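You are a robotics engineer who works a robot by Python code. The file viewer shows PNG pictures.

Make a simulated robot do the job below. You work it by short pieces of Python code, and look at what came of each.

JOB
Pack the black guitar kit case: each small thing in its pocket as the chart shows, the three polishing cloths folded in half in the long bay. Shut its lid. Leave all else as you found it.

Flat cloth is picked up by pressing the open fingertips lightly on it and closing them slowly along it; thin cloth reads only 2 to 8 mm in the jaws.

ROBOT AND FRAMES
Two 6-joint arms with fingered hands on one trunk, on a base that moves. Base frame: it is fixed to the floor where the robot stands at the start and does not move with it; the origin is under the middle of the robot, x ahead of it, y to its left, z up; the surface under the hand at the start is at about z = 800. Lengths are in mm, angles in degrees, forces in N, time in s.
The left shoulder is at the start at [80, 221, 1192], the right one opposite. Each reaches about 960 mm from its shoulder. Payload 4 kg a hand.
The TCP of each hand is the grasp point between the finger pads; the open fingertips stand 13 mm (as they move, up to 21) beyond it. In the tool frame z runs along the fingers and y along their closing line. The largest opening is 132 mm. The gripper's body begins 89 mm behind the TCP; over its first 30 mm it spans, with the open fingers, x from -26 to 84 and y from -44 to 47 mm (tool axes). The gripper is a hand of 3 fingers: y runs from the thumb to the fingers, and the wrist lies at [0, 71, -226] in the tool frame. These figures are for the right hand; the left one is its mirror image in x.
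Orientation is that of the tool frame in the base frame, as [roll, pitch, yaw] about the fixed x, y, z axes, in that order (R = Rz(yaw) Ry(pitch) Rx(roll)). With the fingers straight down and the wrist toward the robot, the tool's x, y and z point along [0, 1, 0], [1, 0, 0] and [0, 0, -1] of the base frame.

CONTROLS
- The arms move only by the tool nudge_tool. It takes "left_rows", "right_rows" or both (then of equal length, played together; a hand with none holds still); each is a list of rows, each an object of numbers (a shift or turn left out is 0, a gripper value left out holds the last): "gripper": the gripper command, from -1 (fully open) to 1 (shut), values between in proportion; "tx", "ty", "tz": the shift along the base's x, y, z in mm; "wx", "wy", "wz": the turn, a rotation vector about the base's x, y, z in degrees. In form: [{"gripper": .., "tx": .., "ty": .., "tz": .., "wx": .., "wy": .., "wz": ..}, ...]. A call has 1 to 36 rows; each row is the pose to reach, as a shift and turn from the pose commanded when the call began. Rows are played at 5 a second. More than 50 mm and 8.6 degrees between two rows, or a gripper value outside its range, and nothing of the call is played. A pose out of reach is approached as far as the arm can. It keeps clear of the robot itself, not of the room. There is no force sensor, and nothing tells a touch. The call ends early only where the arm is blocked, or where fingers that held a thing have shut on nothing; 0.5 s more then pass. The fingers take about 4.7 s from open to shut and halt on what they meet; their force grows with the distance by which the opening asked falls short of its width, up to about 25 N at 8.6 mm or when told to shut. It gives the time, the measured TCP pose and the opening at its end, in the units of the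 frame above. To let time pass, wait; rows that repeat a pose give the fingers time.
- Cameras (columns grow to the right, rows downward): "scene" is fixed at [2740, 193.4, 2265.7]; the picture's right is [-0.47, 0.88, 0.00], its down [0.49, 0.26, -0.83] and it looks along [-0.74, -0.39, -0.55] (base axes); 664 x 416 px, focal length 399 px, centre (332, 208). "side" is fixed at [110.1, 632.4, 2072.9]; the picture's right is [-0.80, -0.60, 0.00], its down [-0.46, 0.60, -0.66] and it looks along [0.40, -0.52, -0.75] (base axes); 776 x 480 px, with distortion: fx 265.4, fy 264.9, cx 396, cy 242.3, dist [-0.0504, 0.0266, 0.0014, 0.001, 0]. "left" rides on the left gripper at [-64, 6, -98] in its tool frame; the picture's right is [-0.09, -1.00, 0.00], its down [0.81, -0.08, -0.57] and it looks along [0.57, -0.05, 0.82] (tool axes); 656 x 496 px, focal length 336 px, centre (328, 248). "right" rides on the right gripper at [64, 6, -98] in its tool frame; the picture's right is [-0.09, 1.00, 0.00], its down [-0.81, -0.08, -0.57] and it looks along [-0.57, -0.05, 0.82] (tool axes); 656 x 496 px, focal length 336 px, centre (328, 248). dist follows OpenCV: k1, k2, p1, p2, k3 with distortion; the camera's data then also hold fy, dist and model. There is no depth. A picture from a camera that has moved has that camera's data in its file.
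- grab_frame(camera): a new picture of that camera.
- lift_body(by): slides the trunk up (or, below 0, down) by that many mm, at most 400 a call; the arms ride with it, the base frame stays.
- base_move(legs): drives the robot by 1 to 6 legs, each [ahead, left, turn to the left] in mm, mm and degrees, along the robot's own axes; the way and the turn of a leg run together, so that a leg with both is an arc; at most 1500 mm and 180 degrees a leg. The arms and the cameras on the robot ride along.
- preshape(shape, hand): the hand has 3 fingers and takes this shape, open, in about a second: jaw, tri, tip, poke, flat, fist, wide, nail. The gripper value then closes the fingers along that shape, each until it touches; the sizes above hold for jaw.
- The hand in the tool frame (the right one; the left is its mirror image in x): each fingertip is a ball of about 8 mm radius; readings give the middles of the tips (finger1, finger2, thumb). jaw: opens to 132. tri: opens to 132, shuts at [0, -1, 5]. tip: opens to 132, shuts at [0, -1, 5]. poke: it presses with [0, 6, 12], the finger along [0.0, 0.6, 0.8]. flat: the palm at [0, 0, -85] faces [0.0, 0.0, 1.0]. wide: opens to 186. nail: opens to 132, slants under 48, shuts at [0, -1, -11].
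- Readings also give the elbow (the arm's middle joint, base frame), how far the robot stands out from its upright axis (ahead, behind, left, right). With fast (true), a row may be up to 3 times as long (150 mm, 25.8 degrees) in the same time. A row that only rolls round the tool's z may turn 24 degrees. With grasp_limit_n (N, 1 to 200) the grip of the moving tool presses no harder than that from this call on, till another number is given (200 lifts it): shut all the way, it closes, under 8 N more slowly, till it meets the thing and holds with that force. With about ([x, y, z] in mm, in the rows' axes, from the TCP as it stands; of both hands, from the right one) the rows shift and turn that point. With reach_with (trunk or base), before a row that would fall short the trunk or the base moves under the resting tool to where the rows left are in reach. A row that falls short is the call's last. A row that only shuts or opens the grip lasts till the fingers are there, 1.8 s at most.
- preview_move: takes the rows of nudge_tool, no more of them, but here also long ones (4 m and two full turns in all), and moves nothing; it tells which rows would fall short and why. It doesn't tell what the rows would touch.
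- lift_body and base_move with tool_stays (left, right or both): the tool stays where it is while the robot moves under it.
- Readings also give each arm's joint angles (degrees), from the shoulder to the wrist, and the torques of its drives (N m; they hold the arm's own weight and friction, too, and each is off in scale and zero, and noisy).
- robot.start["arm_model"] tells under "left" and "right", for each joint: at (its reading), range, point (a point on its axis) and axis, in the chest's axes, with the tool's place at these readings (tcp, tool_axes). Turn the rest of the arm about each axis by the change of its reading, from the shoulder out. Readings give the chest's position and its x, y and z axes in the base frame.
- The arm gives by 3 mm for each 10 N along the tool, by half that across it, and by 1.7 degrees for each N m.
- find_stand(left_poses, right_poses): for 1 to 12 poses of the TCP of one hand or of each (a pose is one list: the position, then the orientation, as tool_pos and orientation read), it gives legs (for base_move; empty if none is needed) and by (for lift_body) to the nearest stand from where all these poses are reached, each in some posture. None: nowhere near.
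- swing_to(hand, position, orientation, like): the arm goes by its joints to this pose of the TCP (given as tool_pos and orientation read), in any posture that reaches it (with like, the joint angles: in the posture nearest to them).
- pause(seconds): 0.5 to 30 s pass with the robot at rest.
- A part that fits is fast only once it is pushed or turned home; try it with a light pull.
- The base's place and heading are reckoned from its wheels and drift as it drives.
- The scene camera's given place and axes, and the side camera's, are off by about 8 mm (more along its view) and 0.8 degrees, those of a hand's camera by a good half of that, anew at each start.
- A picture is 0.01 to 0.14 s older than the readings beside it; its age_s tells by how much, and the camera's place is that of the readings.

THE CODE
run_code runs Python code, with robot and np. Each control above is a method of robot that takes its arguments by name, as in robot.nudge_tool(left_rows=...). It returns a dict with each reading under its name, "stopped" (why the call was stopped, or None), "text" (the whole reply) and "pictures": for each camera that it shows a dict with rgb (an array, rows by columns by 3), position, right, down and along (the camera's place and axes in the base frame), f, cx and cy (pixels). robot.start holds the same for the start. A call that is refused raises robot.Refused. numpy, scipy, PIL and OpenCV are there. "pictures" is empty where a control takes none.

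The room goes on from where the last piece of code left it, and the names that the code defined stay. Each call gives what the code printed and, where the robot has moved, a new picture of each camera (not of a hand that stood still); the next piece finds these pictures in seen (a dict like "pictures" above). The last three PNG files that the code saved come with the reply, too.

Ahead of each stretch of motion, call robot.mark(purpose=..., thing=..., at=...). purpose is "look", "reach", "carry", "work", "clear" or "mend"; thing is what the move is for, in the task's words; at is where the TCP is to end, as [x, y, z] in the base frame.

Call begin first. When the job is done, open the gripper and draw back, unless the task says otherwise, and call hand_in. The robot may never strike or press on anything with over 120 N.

Request:
begin()

```text
The code runs in /workdir/runs/start0.
clock: 0.0
left_tool_pos: [532.2, 686.2, 802.0]
left_orientation: [159.2, -20.2, 93.6]
left_gripper_width: 132.0
left_shape: jaw
left_fingertips: [[-12.5, 74.4, 4.7], [12.2, 73.8, 4.4], [0.8, -75.3, 4.1]]
left_joint angles: [41.7, 36.1, 0.0, 80.5, -30.2, -116.2, -48.2]
left_joint torques: [-0.83, 20.88, -0.4, 7.3, -0.16, -0.16, 0.32]
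left_elbow: [268.0, 388.0, 911.0]
right_tool_pos: [261.6, -217.4, 1275.7]
right_orientation: [-180.0, 0.1, 90.0]
right_gripper_width: 132.0
right_shape: jaw
right_fingertips: [[12.1, 73.6, 4.9], [-11.8, 74.0, 4.8], [1.0, -74.8, 4.1]]
right_joint angles: [-0.5, 84.4, 0.0, 127.1, -0.3, 109.4, 0.3]
right_joint torques: [2.46, 11.07, 0.84, -4.26, -0.24, -0.81, -0.2]
right_elbow: [457.0, -217.0, 1193.0]
trunk travel left (down, up): [-444.0, 396.0]
robot x, y, heading: [1.3, 2.6, -0.0]
stands out: [620.0, 290.0, 700.0, 290.0]
chest position: [16.9, 1.3, 1193.1]
chest axes: [[0.9999, 0.0, -0.0142], [0.0, 1.0, -0.0011], [0.0142, 0.0011, 0.9999]]
at 0 s; pictures: scene, right, left, side
```

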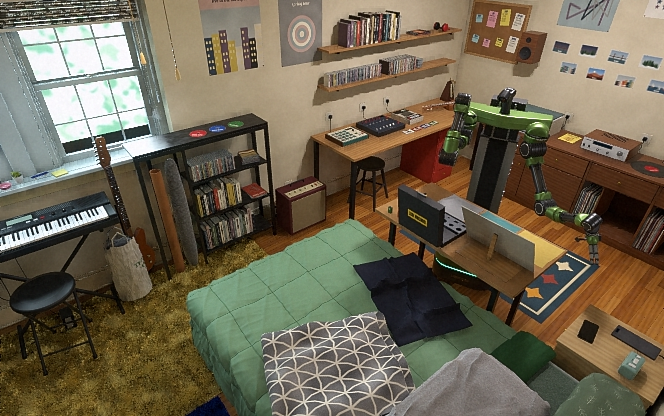

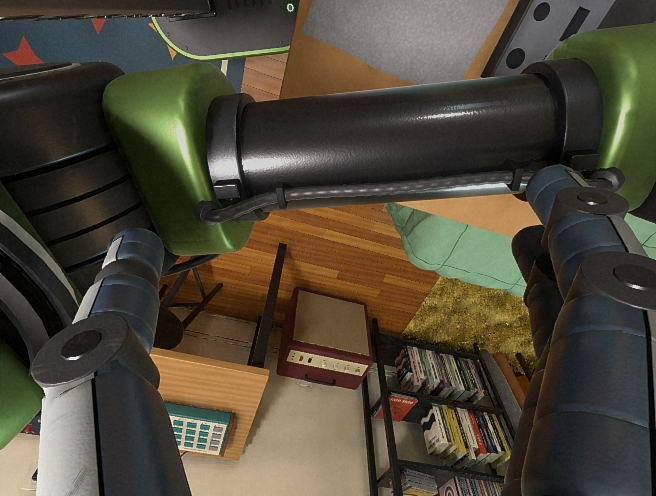

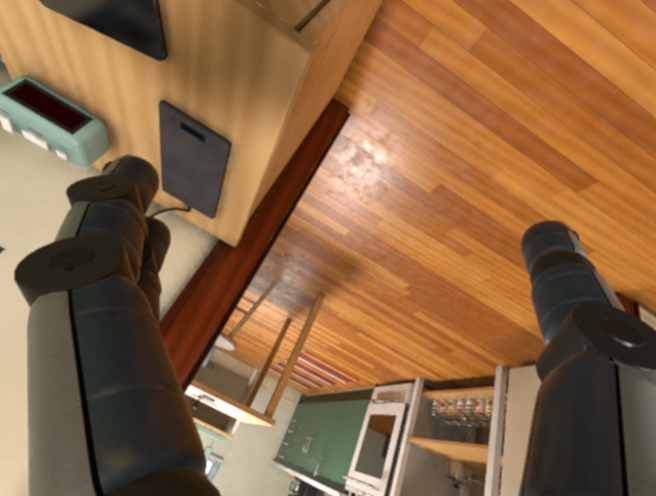

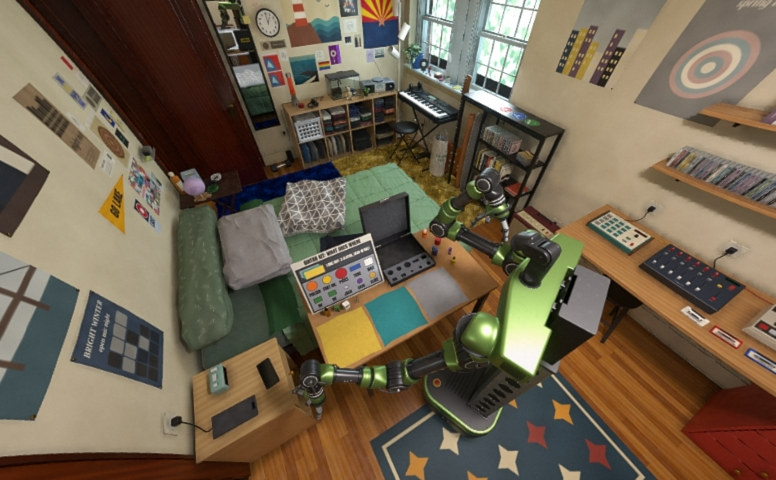

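```python
from PIL import Image
import cv2, json
S=robot.start
print(S.keys())
for k,v in S['pictures'].items():
    print(k,{a:(b if a!='rgb' else b.shape) for a,b in v.items()})
print(json.dumps(S['arm_model'],default=str))
def crop(p,box,sc,name):
    im=Image.fromarray(p['rgb'] if isinstance(p,dict) else p).crop(box)
    im=im.resize((int(im.width*sc),int(im.height*sc)),Image.BICUBIC); im.save(name)
crop(S['pictures']['side'],(280,180,510,380),5,'a.png')
crop(S['pictures']['scene'],(360,160,600,330),5,'b.png')
```

```text
dict_keys(['stopped', 'text', 'clock', 'left_tool_pos', 'left_orientation', 'left_gripper_width', 'left_shape', 'left_fingertips', 'left_joint angles', 'left_joint torques', 'left_elbow', 'right_tool_pos', 'right_orientation', 'right_gripper_width', 'right_shape', 'right_fingertips', 'right_joint angles', 'right_joint torques', 'right_elbow', 'trunk travel left (down, up)', 'robot x, y, heading', 'stands out', 'chest position', 'chest axes', 'pictures', 'arm_model'])
scene {'position': array([2740. ,  193.4, 2265.7]), 'right': array([-0.4697,  0.8828,  0.    ]), 'down': array([ 0.4872,  0.2593, -0.8339]), 'along': array([-0.7362, -0.3917, -0.5519]), 'f': 398.9, 'cx': 332.0, 'cy': 208.0, 'age_s': 0.11, 'rgb': (416, 664, 3)}
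right {'position': array([ 267. , -153.2, 1374.5]), 'right': array([ 9.957e-01, -9.220e-02,  8.000e-04]), 'down': array([-0.0759, -0.8139,  0.5759]), 'along': array([-0.0524, -0.5735, -0.8175]), 'f': 336.0, 'cx': 328.0, 'cy': 248.0, 'age_s': 0.127, 'rgb': (496, 656, 3)}
left {'position': array([508.5, 593. , 866.9]), 'right': array([-0.9312, -0.0235, -0.3637]), 'down': array([-0.3113,  0.57  ,  0.7604]), 'along': array([ 0.1895,  0.8213, -0.5381]), 'f': 336.0, 'cx': 328.0, 'cy': 248.0, 'age_s': 0.136, 'rgb': (496, 656, 3)}
side {'position': array([ 110.1,  632.4, 2072.9]), 'right': array([-0.7964, -0.6048,  0.    ]), 'down': array([-0.4562,  0.6007, -0.6565]), 'along': array([ 0.397 , -0.5228, -0.7543]), 'f': 265.4, 'cx': 396.0, 'cy': 242.3, 'fy': 264.9, 'dist': array([-0.0504,  0.0266,  0.0014,  0.001 ,  0.    ]), 'model': 'radial', 'age_s': 0.127, 'rgb': (480, 776, 3)}
{"left": {"at": [41.72, 36.08, 0.0, 80.49, -30.21, -116.17, -48.22], "range": [[-107.0, 107.0], [-66.0, 124.0], [0.0, 0.0], [2.0, 147.0], [-164.0, 164.0], [-115.0, 115.0], [-172.0, 172.0]], "point": [[61.6, 219.4, 103.3], [63.1, 219.5, -0.3], [113.8, 263.7, -90.5], [254.8, 387.2, -278.2], [340.3, 463.6, -261.8], [494.1, 601.9, -155.5], [471.4, 623.4, -218.1]], "axis": [[-0.0142, -0.0011, 0.9999], [0.6654, -0.7465, 0.0086], [0.0, 0.0, 0.0], [0.6654, -0.7465, 0.0086], [-0.6612, -0.5947, -0.4574], [0.7494, -0.4949, -0.4399], [0.3233, -0.3064, 0.8953]], "slides": [false, false, false, false, false, false, false], "tcp": [509.3, 684.5, -376.5], "tool_axes": [[-0.0683, 0.9361, 0.345], [0.9308, -0.0647, 0.3597], [0.3591, 0.3457, -0.8669]]}, "right": {"at": [-0.51, 84.36, 0.0, 127.1, -0.33, 109.4, 0.28], "range": [[-107.0, 107.0], [-66.0, 124.0], [0.0, 0.0], [2.0, 147.0], [-164.0, 164.0], [-115.0, 115.0], [-172.0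, 172.0]], "point": [[61.6, -222.2, 102.8], [63.1, -222.1, -0.8], [175.2, -221.1, -10.3], [439.9, -218.8, 5.5], [413.6, -219.1, 118.3], [289.4, -220.4, 314.9], [246.0, -220.4, 260.0]], "axis": [[0.0142, 0.0011, -0.9999], [0.0089, -1.0, -0.001], [0.0, 0.0, 0.0], [0.0089, -1.0, -0.001], [-0.5339, -0.0055, 0.8455], [0.004, -1.0, -0.0041], [-0.6201, 0.0007, -0.7845]], "slides": [false, false, false, false, false, false, false], "tcp": [225.3, -220.2, 87.4], "tool_axes": [[-0.0002, 1.0, 0.0011], [0.9996, 0.0001, 0.0293], [0.0293, 0.0011, -0.9996]]}}
at 0 s; pictures: a.png, b.png
```

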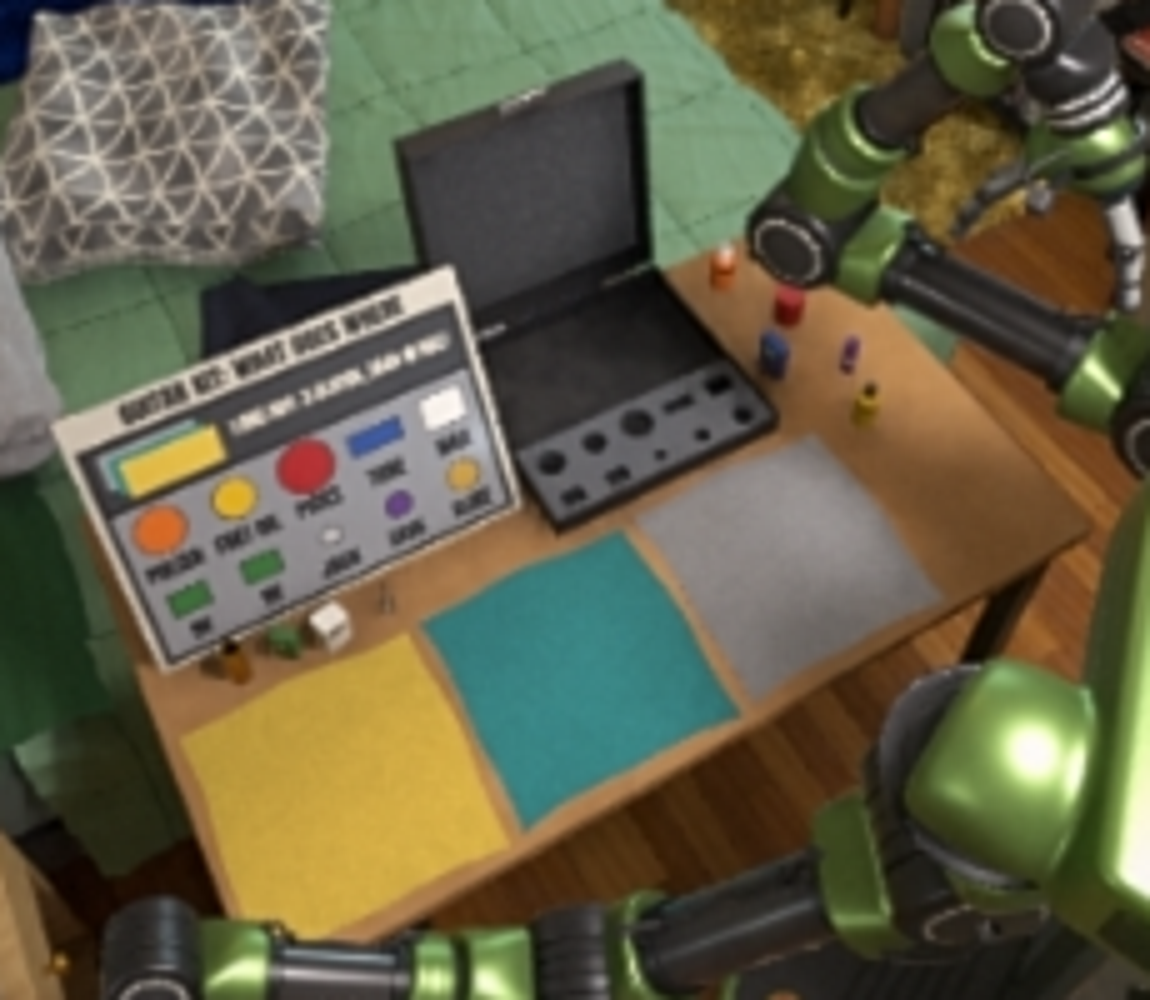

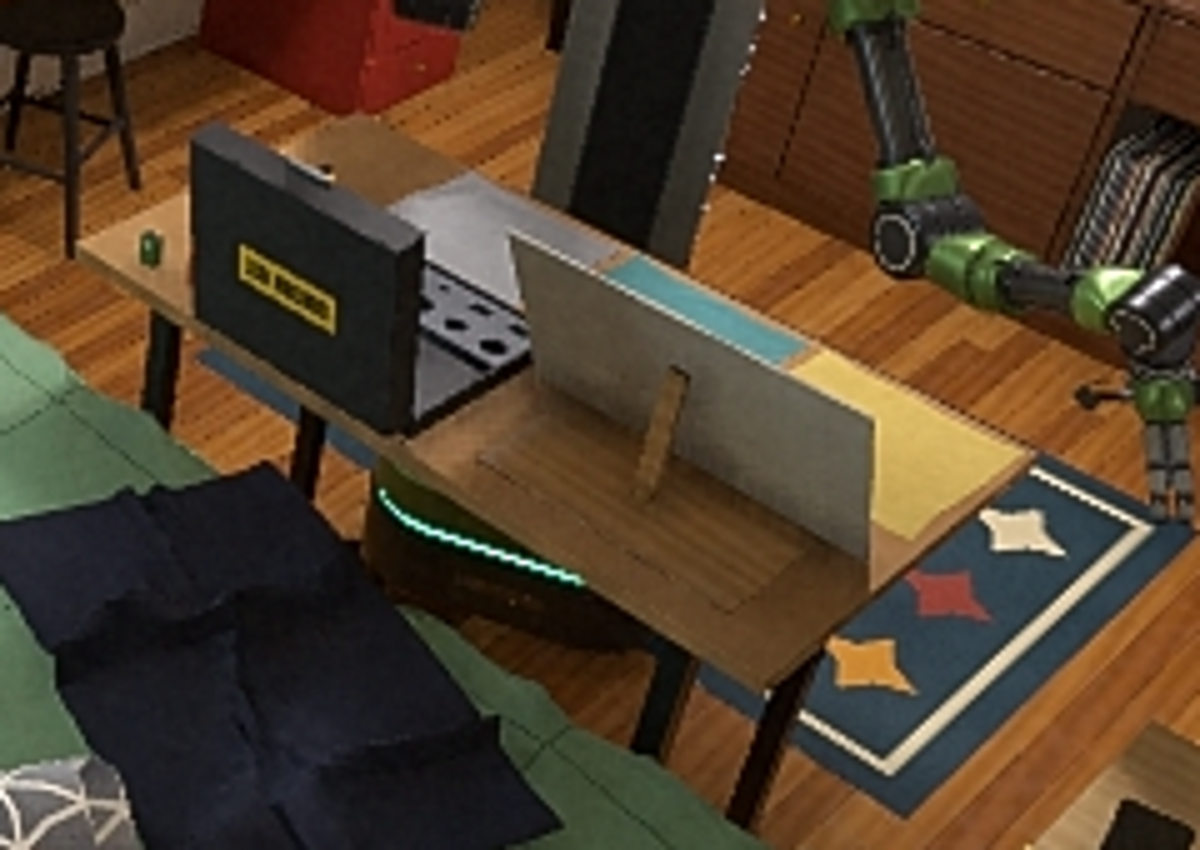

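```python
from scipy.spatial.transform import Rotation as Rot
np.set_printoptions(precision=1,suppress=True,linewidth=160)
def ray(p,u,v):
    if 'dist' in p:
        K=np.array([[p['f'],0,p['cx']],[0,p['fy'],p['cy']],[0,0,1.]])
        x,y=cv2.undistortPoints(np.array([[[u,v]]],float),K,np.array(p['dist'],float))[0,0]
    else:
        x,y=(u-p['cx'])/p['f'],(v-p['cy'])/p['f']
    d=x*np.array(p['right'])+y*np.array(p['down'])+np.array(p['along'])
    return np.array(p['position'],float),d/np.linalg.norm(d)
def onz(p,u,v,z):
    o,d=ray(p,u,v); return o+d*(z-o[2])/d[2]
def proj(p,X):
    X=np.atleast_2d(np.array(X,float))-np.array(p['position'])
    c=np.stack([X@p['right'],X@p['down'],X@p['along']],1)
    x,y=c[:,0]/c[:,2],c[:,1]/c[:,2]
    if 'dist' in p:
        k1,k2,p1,p2,k3=p['dist']; r2=x*x+y*y; g=1+k1*r2+k2*r2**2+k3*r2**3
        x,y=x*g+2*p1*x*y+p2*(r2+2*x*x), y*g+p1*(r2+2*y*y)+2*p2*x*y
        return np.stack([x*p['f']+p['cx'],y*p['fy']+p['cy']],1).squeeze()
    return np.stack([x*p['f']+p['cx'],y*p['f']+p['cy']],1).squeeze()
def tri(*obs):
    A=np.zeros((3,3));b=np.zeros(3);R=[]
    for p,u,v in obs:
        o,d=ray(p,u,v);M=np.eye(3)-np.outer(d,d);A+=M;b+=M@o;R.append((o,M))
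    X=np.linalg.solve(A,b)
    return X,[round(float(np.linalg.norm(M@(X-o))),1) for o,M in R]
sd=S['pictures']['side'];sc=S['pictures']['scene']
A=lambda x,y:(sd,280+x/5-.5,180+y/5-.5)
B=lambda x,y:(sc,360+x/5-.5,160+y/5-.5)
for n,a,b in [('table near right',(1090,530),(362,113)),('grey near right',(942,600),(473,172)),('teal near left',(525,830),(808,345)),('teal near right',(740,715),(638,256)),('yellow far left',(182,738),(912,540)),('lid top right',(628,60),(192,138)),('lid top left',(397,140),(400,252)),('chart top right',(452,265),(510,233)),('chart top left',(52,420),(872,418)),('chart bl',(165,672),(868,590))]:
    print(n,tri(A(*a),B(*b)))
```

```text
table near right (array([ 132.1, -352.6,  794.1]), [8.1, 8.1])
grey near right (array([ 225.2, -167.6,  797.5]), [6.4, 6.4])
teal near left (array([429.8, 297.3, 792.9]), [4.8, 4.8])
teal near right (array([328.7,  74.8, 795. ]), [4.8, 4.8])
yellow far left (array([760.9, 438.4, 795.5]), [2.6, 2.6])
lid top right (array([ 820.5, -396.4, 1099.5]), [5.2, 5.2])
lid top left (array([ 938.9, -123.8, 1100.5]), [2.6, 2.6])
chart top right (array([ 789.5,  -38.6, 1065.7]), [0.9, 0.9])
chart top left (array([ 958. ,  344. , 1068.6]), [1.5, 1.5])
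chart bl (array([841.1, 401.8, 775.5]), [2.2, 2.2])
at 0 s; pictures: none, as the robot has not moved
```

```python
def ortho(p,z,xr,yr,s=1.0,name=None,grid=50,Rm=None,org=(0,0)):
    # picture: up=+x, left=+y  (optionally in rotated frame Rm (2x2), origin org)
    xs=np.arange(xr[1],xr[0],-1/s); ys=np.arange(yr[1],yr[0],-1/s)
    X,Y=np.meshgrid(xs,ys,indexing='ij')
    P=np.stack([X.ravel(),Y.ravel()],1)
    if Rm is not None: P=P@Rm.T+np.array(org)
    uv=proj(p,np.c_[P,np.full(len(P),z)]).astype(np.float32).reshape(X.shape+(2,))
    im=cv2.remap(p['rgb'],uv[...,0],uv[...,1],cv2.INTER_CUBIC)
    im=np.ascontiguousarray(im)
    if grid:
        ov=im.copy()
        for x in np.arange(np.ceil(xr[0]/grid)*grid,xr[1],grid):
            r=int(round((xr[1]-x)*s)); cv2.line(ov,(0,r),(im.shape[1],r),(255,255,255),1)
        for y in np.arange(np.ceil(yr[0]/grid)*grid,yr[1],grid):
            c=int(round((yr[1]-y)*s)); cv2.line(ov,(c,0),(c,im.shape[0]),(255,255,255),1)
        im=cv2.addWeighted(ov,.25,im,.75,0)
        for x in np.arange(np.ceil(xr[0]/grid)*grid,xr[1],grid):
            r=int(round((xr[1]-x)*s)); cv2.putText(im,str(int(x)),(2,r-2),0,.4,(0,255,255),1)
        for y in np.arange(np.ceil(yr[0]/grid)*grid,yr[1],grid):
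            c=int(round((yr[1]-y)*s)); cv2.putText(im,str(int(y)),(c+2,12),0,.4,(0,255,255),1)
    if name: Image.fromarray(im).save(name)
    return im
ortho(sd,795,(50,1100),(-700,650),1.0,'a.png');
crop(sd,(285,225,395,320),10,'b.png')
ortho(sc,795,(50,1200),(-750,650),1.0,'c.png');
```

```text
at 0 s; pictures: a.png, b.png, c.png
```

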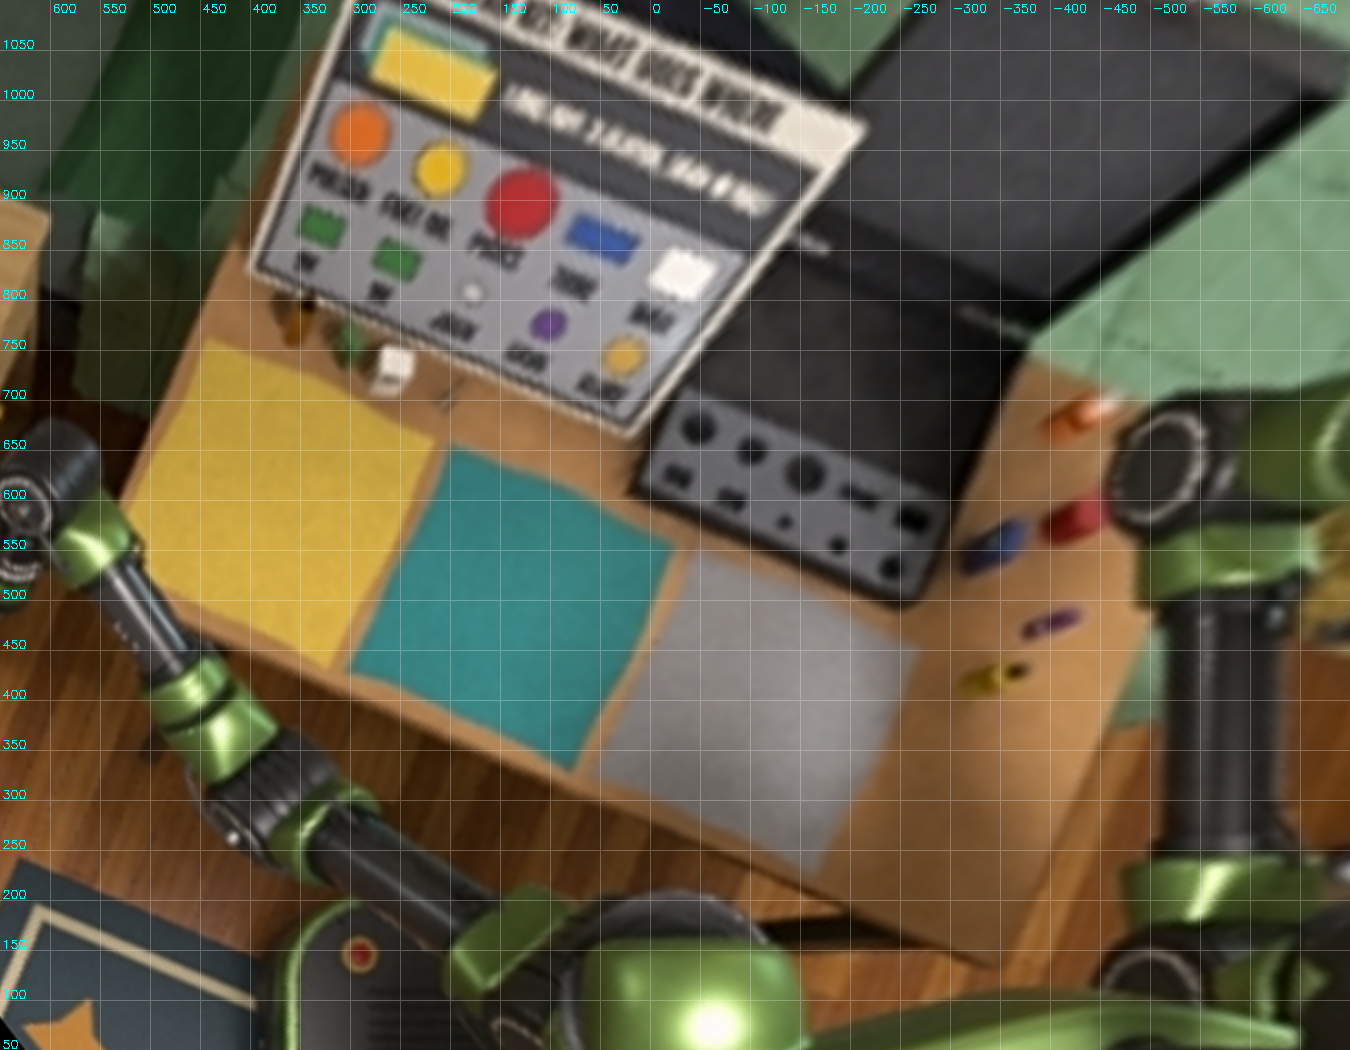

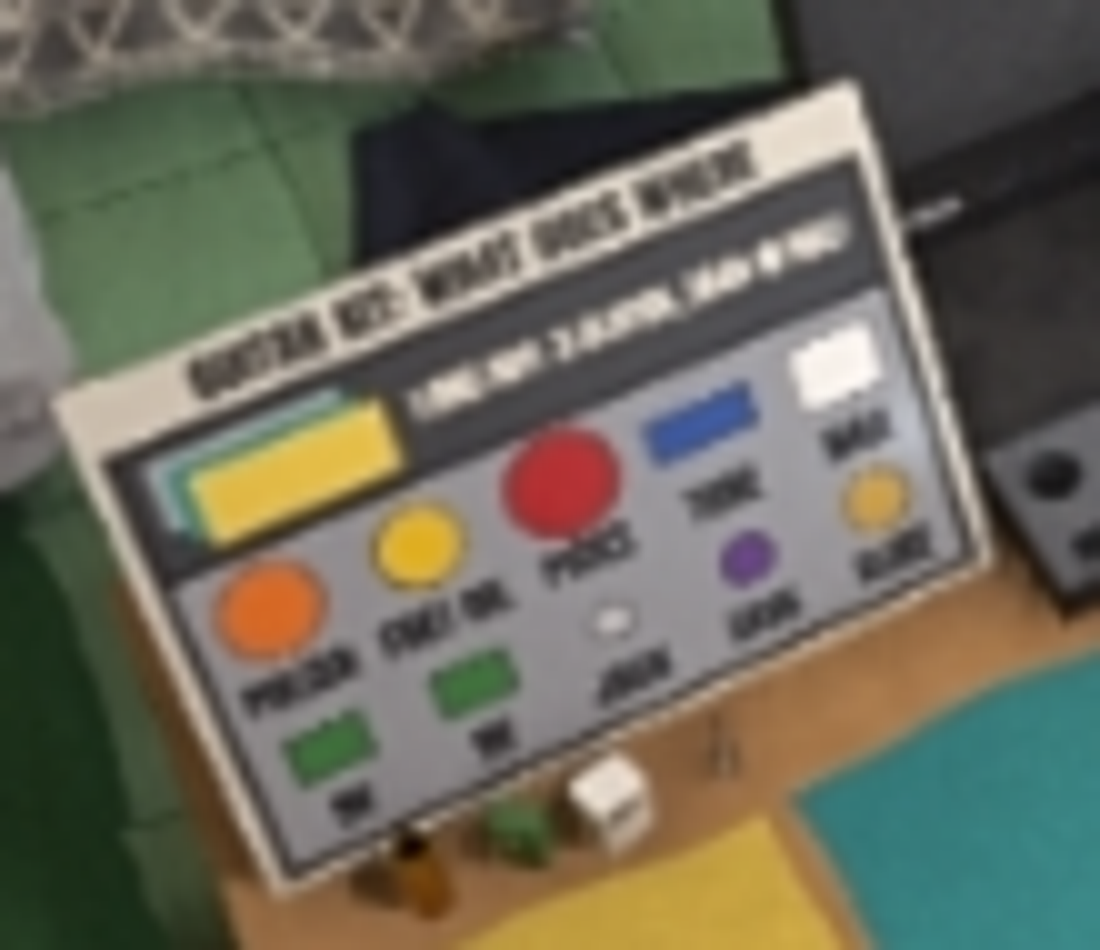

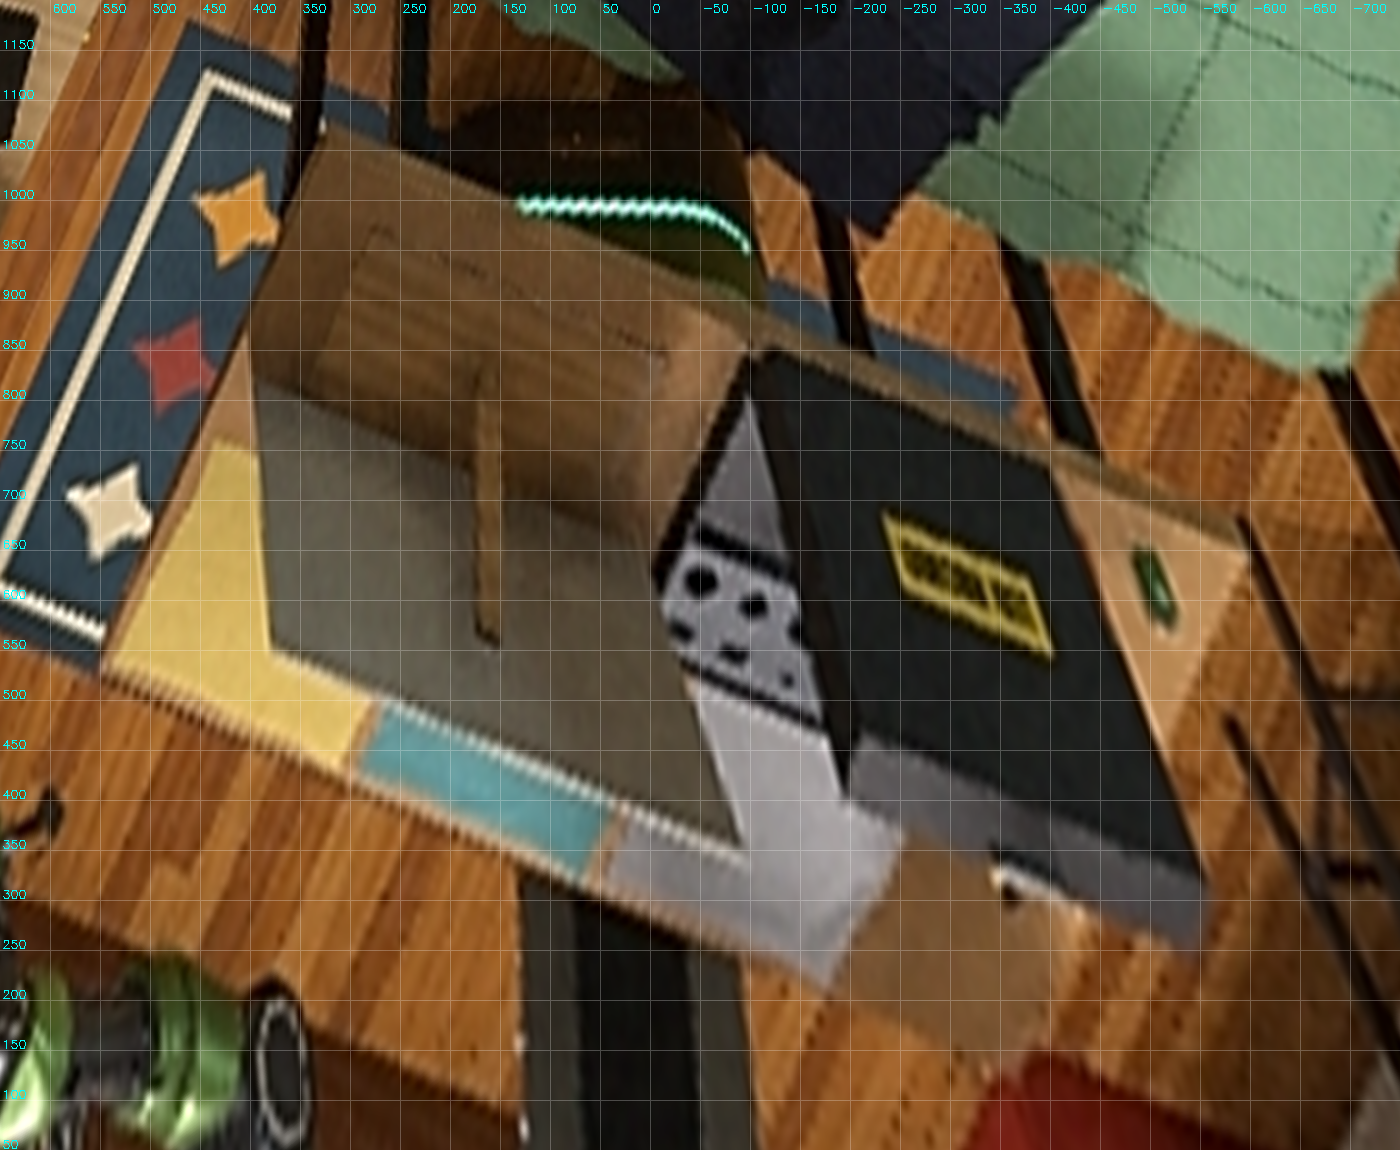

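```python
from scipy.optimize import least_squares
AM=S['arm_model']
def rodr(a,t):
    a=np.array(a,float); n=np.linalg.norm(a)
    if n<1e-6: return np.eye(3)
    a/=n; K=np.array([[0,-a[2],a[1]],[a[2],0,-a[0]],[-a[1],a[0],0]])
    return np.eye(3)+np.sin(t)*K+(1-np.cos(t))*K@K
def fk(h,q,chest):
    m=AM[h];R=np.eye(3);t=np.zeros(3);pts=[];axs=[]
    for i in range(7):
        p=np.array(m['point'][i]); pts.append(R@p+t); axs.append(R@np.array(m['axis'][i]))
        Ri=rodr(m['axis'][i],np.radians(q[i]-m['at'][i]))
        t=R@(p-Ri@p)+t; R=R@Ri
    cp,cR=chest
    return cR@(R@np.array(m['tcp'])+t)+cp, cR@R@np.array(m['tool_axes']).T, [cR@p+cp for p in pts],[cR@a for a in axs]
def chest_of(r): return np.array(r['chest position']),np.array(r['chest axes']).T
def RR(o): return Rot.from_euler('xyz',o,degrees=True).as_matrix()
def EU(R): return Rot.from_matrix(R).as_euler('xyz',degrees=True)
for h in('left','right'):
    p,R,pts,_=fk(h,S[h+'_joint angles'],chest_of(S)); print(p,EU(R),pts[3],pts[5])
IDX=[0,1,3,4,5,6]
def ik(h,P,R,chest,q0,it=60):
    q=np.array(q0,float); rg=np.array(AM[h]['range'])
    for k in range(it):
        p,Rq,pts,axs=fk(h,q,chest)
        e=np.r_[P-p,200*Rot.from_matrix(R@Rq.T).as_rotvec()]
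        if np.linalg.norm(e)<.05: break
        J=np.array([np.r_[np.cross(axs[i],p-pts[i]),200*axs[i]] for i in IDX]).T
        dq=np.degrees(np.linalg.solve(J.T@J+25*np.eye(6),J.T@e))
        dq*=min(1,25/np.abs(dq).max())
        q[IDX]+=dq; q=np.clip(q,rg[:,0],rg[:,1])
    return q,np.linalg.norm(e)
def margin(h,q):
    rg=np.array(AM[h]['range']); return min(np.minimum(q-rg[:,0],rg[:,1]-q)[IDX])
def ikall(h,P,R,chest):
    out=[]
    for j5,j6 in((0,60),(90,60),(-90,60),(0,-60),(130,-60),(-130,-60)):
        for j7 in(-110,0,110):
            q,e=ik(h,np.array(P,float),R,chest,[0,40,0,60,j5,j6,j7],30)
            if e<1 and not any(np.abs(q-o).max()<3 for o in out): out.append(q)
    return out
def Rdown(az,tilt=0,taz=0):
    # fingers down, tool y toward azimuth az; fingers then tilted by tilt toward azimuth taz
    a=np.radians(az); y=np.array([np.cos(a),np.sin(a),0]); z=np.array([0,0,-1.]); R=np.stack([np.cross(y,z),y,z],1)
    b=np.radians(taz); return rodr([np.sin(b),-np.cos(b),0],np.radians(tilt))@R
ch=chest_of(S)
for dz in(0,150):
  c=(ch[0]+[0,0,dz],ch[1])
  for h,P in(('right',(580,-140,860)),('right',(540,-330,850)),('left',(735,300,840)),('left',(560,-140,860))):
    for az in(-24,66,156,-114):
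        print(dz,h,P,az,[(q.round().astype(int).tolist(),int(fk(h,q,c)[2][3][2])) for q in ikall(h,P,Rdown(az),c)])
```

```text
[521.  685.3 808.9] [158.3 -20.2  93.9] [267.9 388.2 911. ] [ 508.9  602.9 1030.2]
[ 243.4 -219.  1277.6] [179.1   0.   90. ] [ 456.8 -217.6 1192.9] [ 310.5 -218.8 1504.3]
0 right (580, -140, 860) -24 []
0 right (580, -140, 860) 66 []
0 right (580, -140, 860) 156 [([-14, 24, 0, 113, -24, -102, -154], 863), ([-14, 24, 0, 113, 156, 102, 26], 863)]
0 right (580, -140, 860) -114 [([-2, 26, 0, 108, -142, 110, -43], 872), ([-2, 26, 0, 108, 38, -110, 137], 872)]
0 right (540, -330, 850) -24 []
0 right (540, -330, 850) 66 []
0 right (540, -330, 850) 156 [([11, 17, 0, 121, -8, -99, -172], 845)]
0 right (540, -330, 850) -114 []
0 left (735, 300, 840) -24 []
0 left (735, 300, 840) 66 []
0 left (735, 300, 840) 156 [([10, 42, 0, 76, -159, 84, -30], 939), ([10, 42, 0, 76, 21, -84, 150], 939)]
0 left (735, 300, 840) -114 [([1, 47, 0, 67, -36, -93, -124], 961), ([1, 47, 0, 67, 144, 93, 56], 961)]
0 left (560, -140, 860) -24 []
0 left (560, -140, 860) 66 [([-30, 42, 0, 80, -137, 110, -64], 937), ([-30, 42, 0, 80, 43, -110, 116], 937)]
0 left (560, -140, 860) 156 [([-39, 34, 0, 95, -9, -90, -169], 901)]
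0 left (560, -140, 860) -114 []
150 right (580, -140, 860) -24 []
150 right (580, -140, 860) 66 []
150 right (580, -140, 860) 156 [([-14, 13, 0, 101, -24, -81, -145], 984), ([-14, 13, 0, 101, 156, 81, 35], 984)]
150 right (580, -140, 860) -114 [([-2, 16, 0, 96, -145, 92, -56], 991), ([-2, 16, 0, 96, 35, -92, 124], 991)]
150 right (540, -330, 850) -24 []
150 right (540, -330, 850) 66 []
150 right (540, -330, 850) 156 [([11, 6, 0, 108, -8, -75, -168], 972)]
150 right (540, -330, 850) -114 [([22, 15, 0, 96, -138, 105, -75], 988), ([22, 15, 0, 96, 42, -105, 105], 988)]
150 left (735, 300, 840) -24 []
150 left (735, 300, 840) 66 []
150 left (735, 300, 840) 156 [([10, 37, 0, 59, -156, 64, -39], 1065), ([10, 37, 0, 59, 24, -64, 141], 1065)]
150 left (735, 300, 840) -114 [([1, 43, 0, 49, -37, -75, -111], 1093), ([1, 43, 0, 49, 143, 75, 69], 1093)]
150 left (560, -140, 860) -24 []
150 left (560, -140, 860) 66 [([-30, 35, 0, 66, -140, 95, -78], 1055), ([-30, 35, 0, 66, 40, -95, 102], 1055)]
150 left (560, -140, 860) 156 [([-39, 25, 0, 82, -10, -69, -165], 1018)]
150 left (560, -140, 860) -114 [([-43, 41, 0, 55, 141, 107, 101], 1084), ([-43, 41, 0, 55, -39, -107, -79], 1084)]
at 0 s; pictures: none, as the robot has not moved
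```

```python
TH=np.radians(-24); Rt=np.array([[np.cos(TH),-np.sin(TH)],[np.sin(TH),np.cos(TH)]])
def W(u,v,z): return np.r_[Rt@[u,v],z]
def T(P): P=np.array(P,float); return np.r_[Rt.T@P[:2],P[2]]
PR={'polish':(775,-93),'9V':(784,-187),'tuner':(628,-82),'oil':(507,-125),'pk_polish':(613,241),'pk_tuner':(613,70),'pk_lube':(560,70)}
PL={'slide':(561,633),'jack':(552,470),'pk_9V':(560,238),'pk_wax':(613,15),'pk_slide':(560,14)}
for dz in(120,200,280):
  c=(ch[0]+[18,0,dz],ch[1])
  for h,PP,azs,q0 in(('right',PR,(36,66,96,126,156),[0,30,0,80,-35,-90,-90]),('left',PL,(186,216,246,276),[0,30,0,80,-35,-90,-110])):
    for n,(u,v) in PP.items():
      s=''
      for tilt in(0,15):
        for az in azs:
            q,e=ik(h,W(u,v,850),Rdown(az,tilt,-24),c,q0)
            s+=(' %4d'%margin(h,q) if e<1 else '    -')
        s+=' |'
      print(dz,h,'%-10s'%n,s)
r=robot.preview_move(right_rows=[dict(tx=150,ty=0,tz=-100,wz=66)])
print(r['text'])
```

```text
120 right polish         -    8   23   31    - |    -   14   31   38    1 |
120 right 9V             -   13   28   22    - |    3   19   37   27    - |
120 right tuner          -    -   11   26    2 |    -    2   21   29    6 |
120 right oil            -    -    8   15    - |    -    1   14   11    3 |
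120 right pk_polish      -    -    4   19   33 |    -    -    7   24   41 |
120 right pk_tuner       -    -    3   19   20 |    -    -   10   29   27 |
120 right pk_lube        -    -    -   15   23 |    -    -    6   25   28 |
120 left slide          -   22   39   10 |    -   23   45   29 |
120 left jack           0   32   22    7 |    0   37   30   13 |
120 left pk_9V         23   22    7    - |   30   33   14    - |
120 left pk_wax        37   23   10    - |   44   27   12    2 |
120 left pk_slide      30   15    1    - |   39   22    5    - |
200 right polish        11   18   33   37    0 |    9   23   41   46    3 |
200 right 9V            14   23   38   27    - |   14   29   47   34    - |
200 right tuner          -    3   20   37    4 |    -   12   31   39   10 |
200 right oil            -    0   19   25    0 |    -   11   25   23    6 |
200 right pk_polish      -    7   14   29   43 |    -    4   16   32   50 |
200 right pk_tuner       -    -   12   29   25 |    -    2   19   38   35 |
200 right pk_lube        -    -    7   25   28 |    -    -   14   33   39 |
200 left slide          -   29   17    - |    -   27   49   34 |
200 left jack           1   38   32   18 |    0   42   41   23 |
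200 left pk_9V         28   32   16    3 |   36   42   24    8 |
200 left pk_wax        44   19    -    - |   54   37   24    - |
200 left pk_slide      41   26   14    - |   49   30   15    5 |
280 right polish         -    -   38   45    2 |   24   34   51   57    8 |
280 right 9V             -    -   41   34    - |   28   40   58   44    - |
280 right tuner          0   13   31   44    6 |    7   21   40   53   16 |
280 right oil            -   10   30   38    2 |    6   20   39   37   12 |
280 right pk_polish      -    -    -   38   52 |    -    -   28   42   57 |
280 right pk_tuner       -    8   22   40   31 |    3   12   27   47   46 |
280 right pk_lube        -    2   18   36   34 |    -    8   23   42   50 |
280 left slide          -    -    -    - |    -   33   15    - |
280 left jack           4   46   39    - |    0   51   52   35 |
280 left pk_9V         35   44   28   20 |   46   53   34   20 |
280 left pk_wax         -    -    -    - |   37    -    -    - |
280 left pk_slide      44   20    -    - |   52   41   29    - |
right hand would fall short: row 1 (row 1: joint 5 at its end (1 is at the shoulder); short by 161.0 mm and 59.0 degrees; no clear posture reaches the last pose from here; it does with the base 200.0 mm ahead and 0.0 to the left and the trunk moved by -150.0; with reach_with the robot looks for a place from which the rows are in reach)
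right fingertips at the last pose, as now bent (base frame): [[429.0, -146.0, 1169.0], [451.0, -156.0, 1169.0], [379.0, -287.0, 1170.0]]
at 0 s; pictures: scene, side
```

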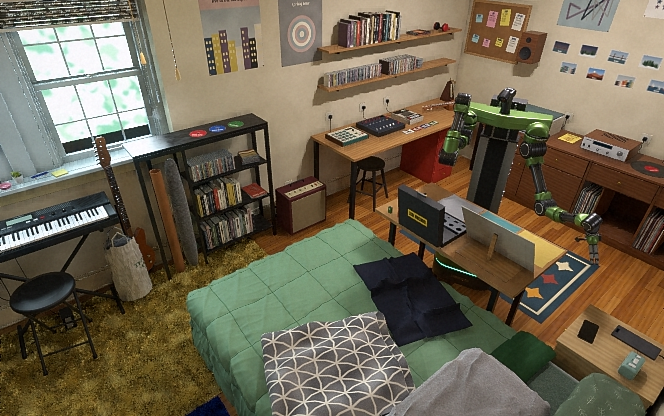

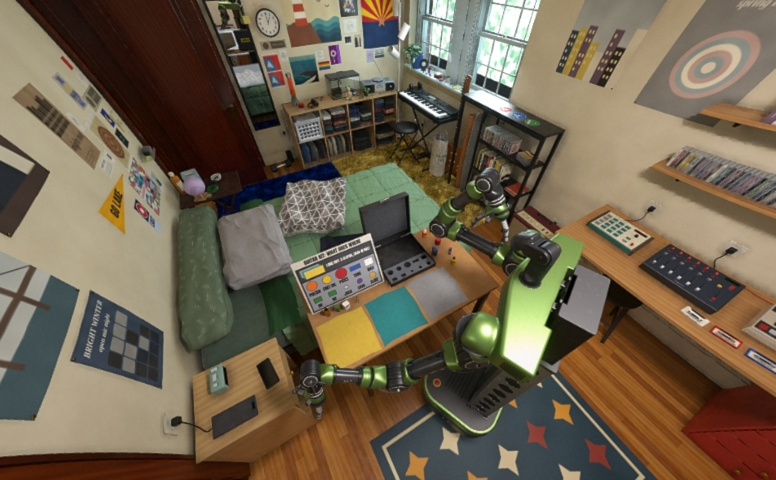

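```python
LOG=[]
def show(r,hs=('left','right')):
    print('t',r['clock'],'stopped:',r['stopped'])
    for h in hs:
        print(h,np.array(r[h+'_tool_pos']),np.array(r[h+'_orientation']),'w',r[h+'_gripper_width'],'q',np.array(r[h+'_joint angles']))
    print('chest',r['chest position'])
P0=np.array([400,-330,1000.]);R0=Rdown(96,0,-24)
robot.mark(purpose='reach',thing='small things right of the case',at=P0.tolist())
r=robot.lift_body(by=220); show(r)
for h in('left','right'):
    p,R,pts,_=fk(h,r[h+'_joint angles'],chest_of(r)); print(p,EU(R))
q,e=ik('right',P0,R0,chest_of(r),[0,30,0,80,-35,-90,-90]);print(q,e)
try:
    r=robot.swing_to(hand='right',position=P0.tolist(),orientation=EU(R0).tolist(),like=q.tolist()); show(r); print(r['text'])
except robot.Refused as ex: print('refused',ex)
```

```text
t 3.3 stopped: None
left [ 532.5  685.8 1020.9] [159.3 -20.1  93.5] w 132.0 q [  41.9   35.7    0.    81.1  -30.3 -116.4  -48.5]
right [ 262.6 -217.1 1494. ] [-180.     0.1   90. ] w 132.0 q [ -0.5  84.3   0.  127.6  -0.3 108.9   0.4]
chest [20.4, 1.7, 1412.7]
[ 520.8  685.3 1027.6] [158.4 -20.1  93.9]
[ 244.3 -218.7 1495.6] [179.2   0.1  89.9]
[   7.2   -2.     0.   131.9  -42.5 -112.3 -126.2] 0.005555766008168531
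t 11.4 stopped: None
left [ 532.3  685.8 1022.1] [159.3 -20.1  93.5] w 132.0 q [  41.8   35.8    0.    80.9  -30.3 -116.4  -48.5]
right [ 400.5 -329.9 1000.2] [-180.     0.1 -174.3] w 132.0 q [   7.7   -3.4    0.   134.2  -42.3 -112.3 -126.2]
chest [19.0, 1.3, 1412.7]
clock: 11.4
left_tool_pos: [532.3, 685.8, 1022.1]
left_orientation: [159.3, -20.1, 93.5]
left_gripper_width: 132.0
left_shape: jaw
left_fingertips: [[-12.5, 74.4, 4.7], [12.2, 73.8, 4.4], [0.8, -75.3, 4.1]]
left_joint angles: [41.8, 35.8, 0.0, 80.9, -30.3, -116.4, -48.5]
left_joint torques: [-0.97, 20.73, -0.42, 7.41, -0.14, -0.17, 0.32]
left_elbow: [267.0, 388.0, 1129.0]
right_tool_pos: [400.5, -329.9, 1000.2]
right_orientation: [-180.0, 0.1, -174.3]
right_gripper_width: 132.0
right_shape: jaw
right_fingertips: [[12.1, 73.6, 4.9], [-11.8, 74.0, 4.8], [1.0, -74.8, 4.1]]
right_joint angles: [7.7, -3.4, 0.0, 134.2, -42.3, -112.3, -126.2]
right_joint torques: [2.88, 4.04, 1.34, 8.23, -0.65, 0.3, -0.23]
right_elbow: [95.0, -223.0, 1035.0]
trunk travel left (down, up): [-664.0, 176.0]
robot x, y, heading: [1.3, 2.6, -0.0]
stands out: [620.0, 290.0, 700.0, 420.0]
chest position: [19.0, 1.3, 1412.7]
chest axes: [[0.9999, 0.0, -0.0135], [0.0, 1.0, -0.0009], [0.0135, 0.0009, 0.9999]]
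at 11 s; pictures: scene, right, left, side
```

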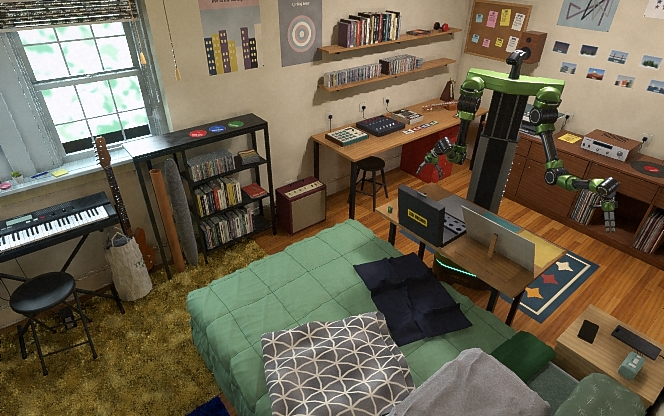

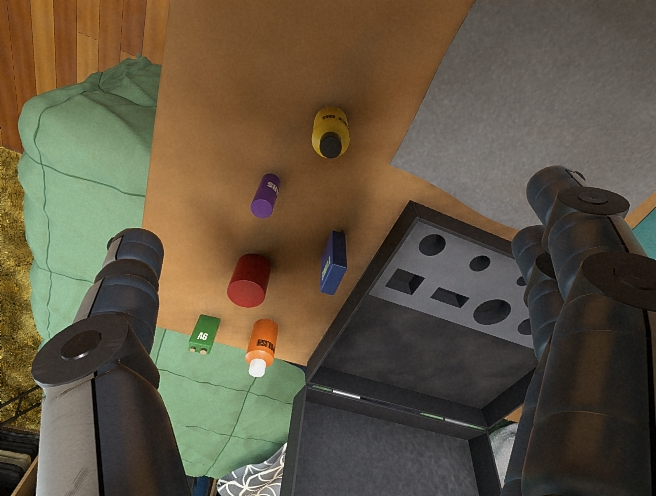

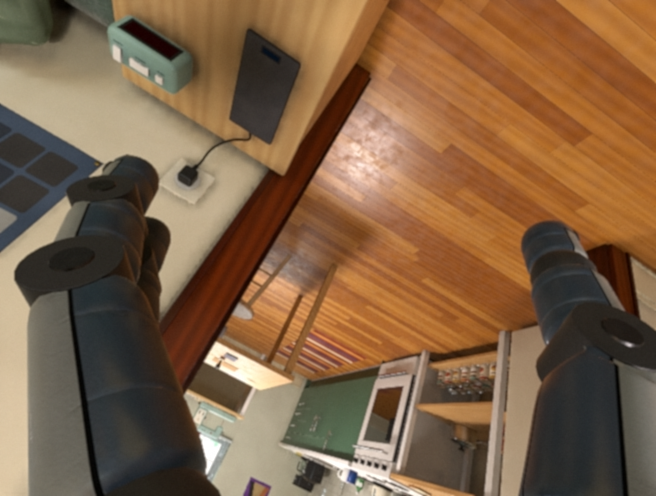

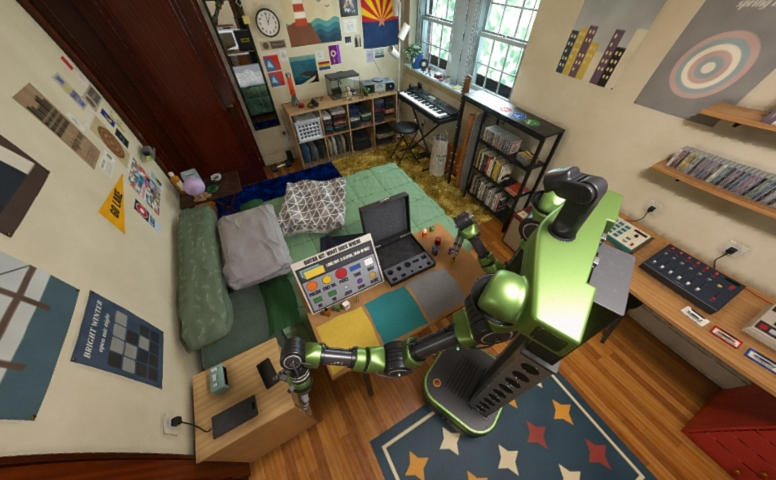

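```python
PICS={}
def keep(name,cam,r=None):
    g=robot.grab_frame(camera=cam); p=dict(g['pictures'][cam])
    if cam in('left','right'):
        p['tcp']=np.array(g[cam+'_tool_pos']) if cam+'_tool_pos' in g else None
        p['R']=RR(g[cam+'_orientation']) if cam+'_orientation' in g else None
        p['tips']=g.get(cam+'_fingertips'); p['w']=g.get(cam+'_gripper_width')
    PICS[name]=p; return p
p=keep('r0','right'); print({k:v for k,v in p.items() if k!='rgb'})
crop(p,(170,90,370,390),4,'a.png')
crop(p,(340,180,560,360),5,'b.png')
s1=keep('s1','side')
crop(s1,(400,210,480,290),10,'c.png')
```

```text
{'position': array([ 335.8, -330.3, 1098.9]), 'right': array([-0.,  1.,  0.]), 'down': array([0.8, 0. , 0.6]), 'along': array([ 0.6,  0. , -0.8]), 'f': 336.0, 'cx': 328.0, 'cy': 248.0, 'age_s': 0.129, 'tcp': None, 'R': None, 'tips': None, 'w': None}
at 11 s; pictures: a.png, b.png, c.png
```

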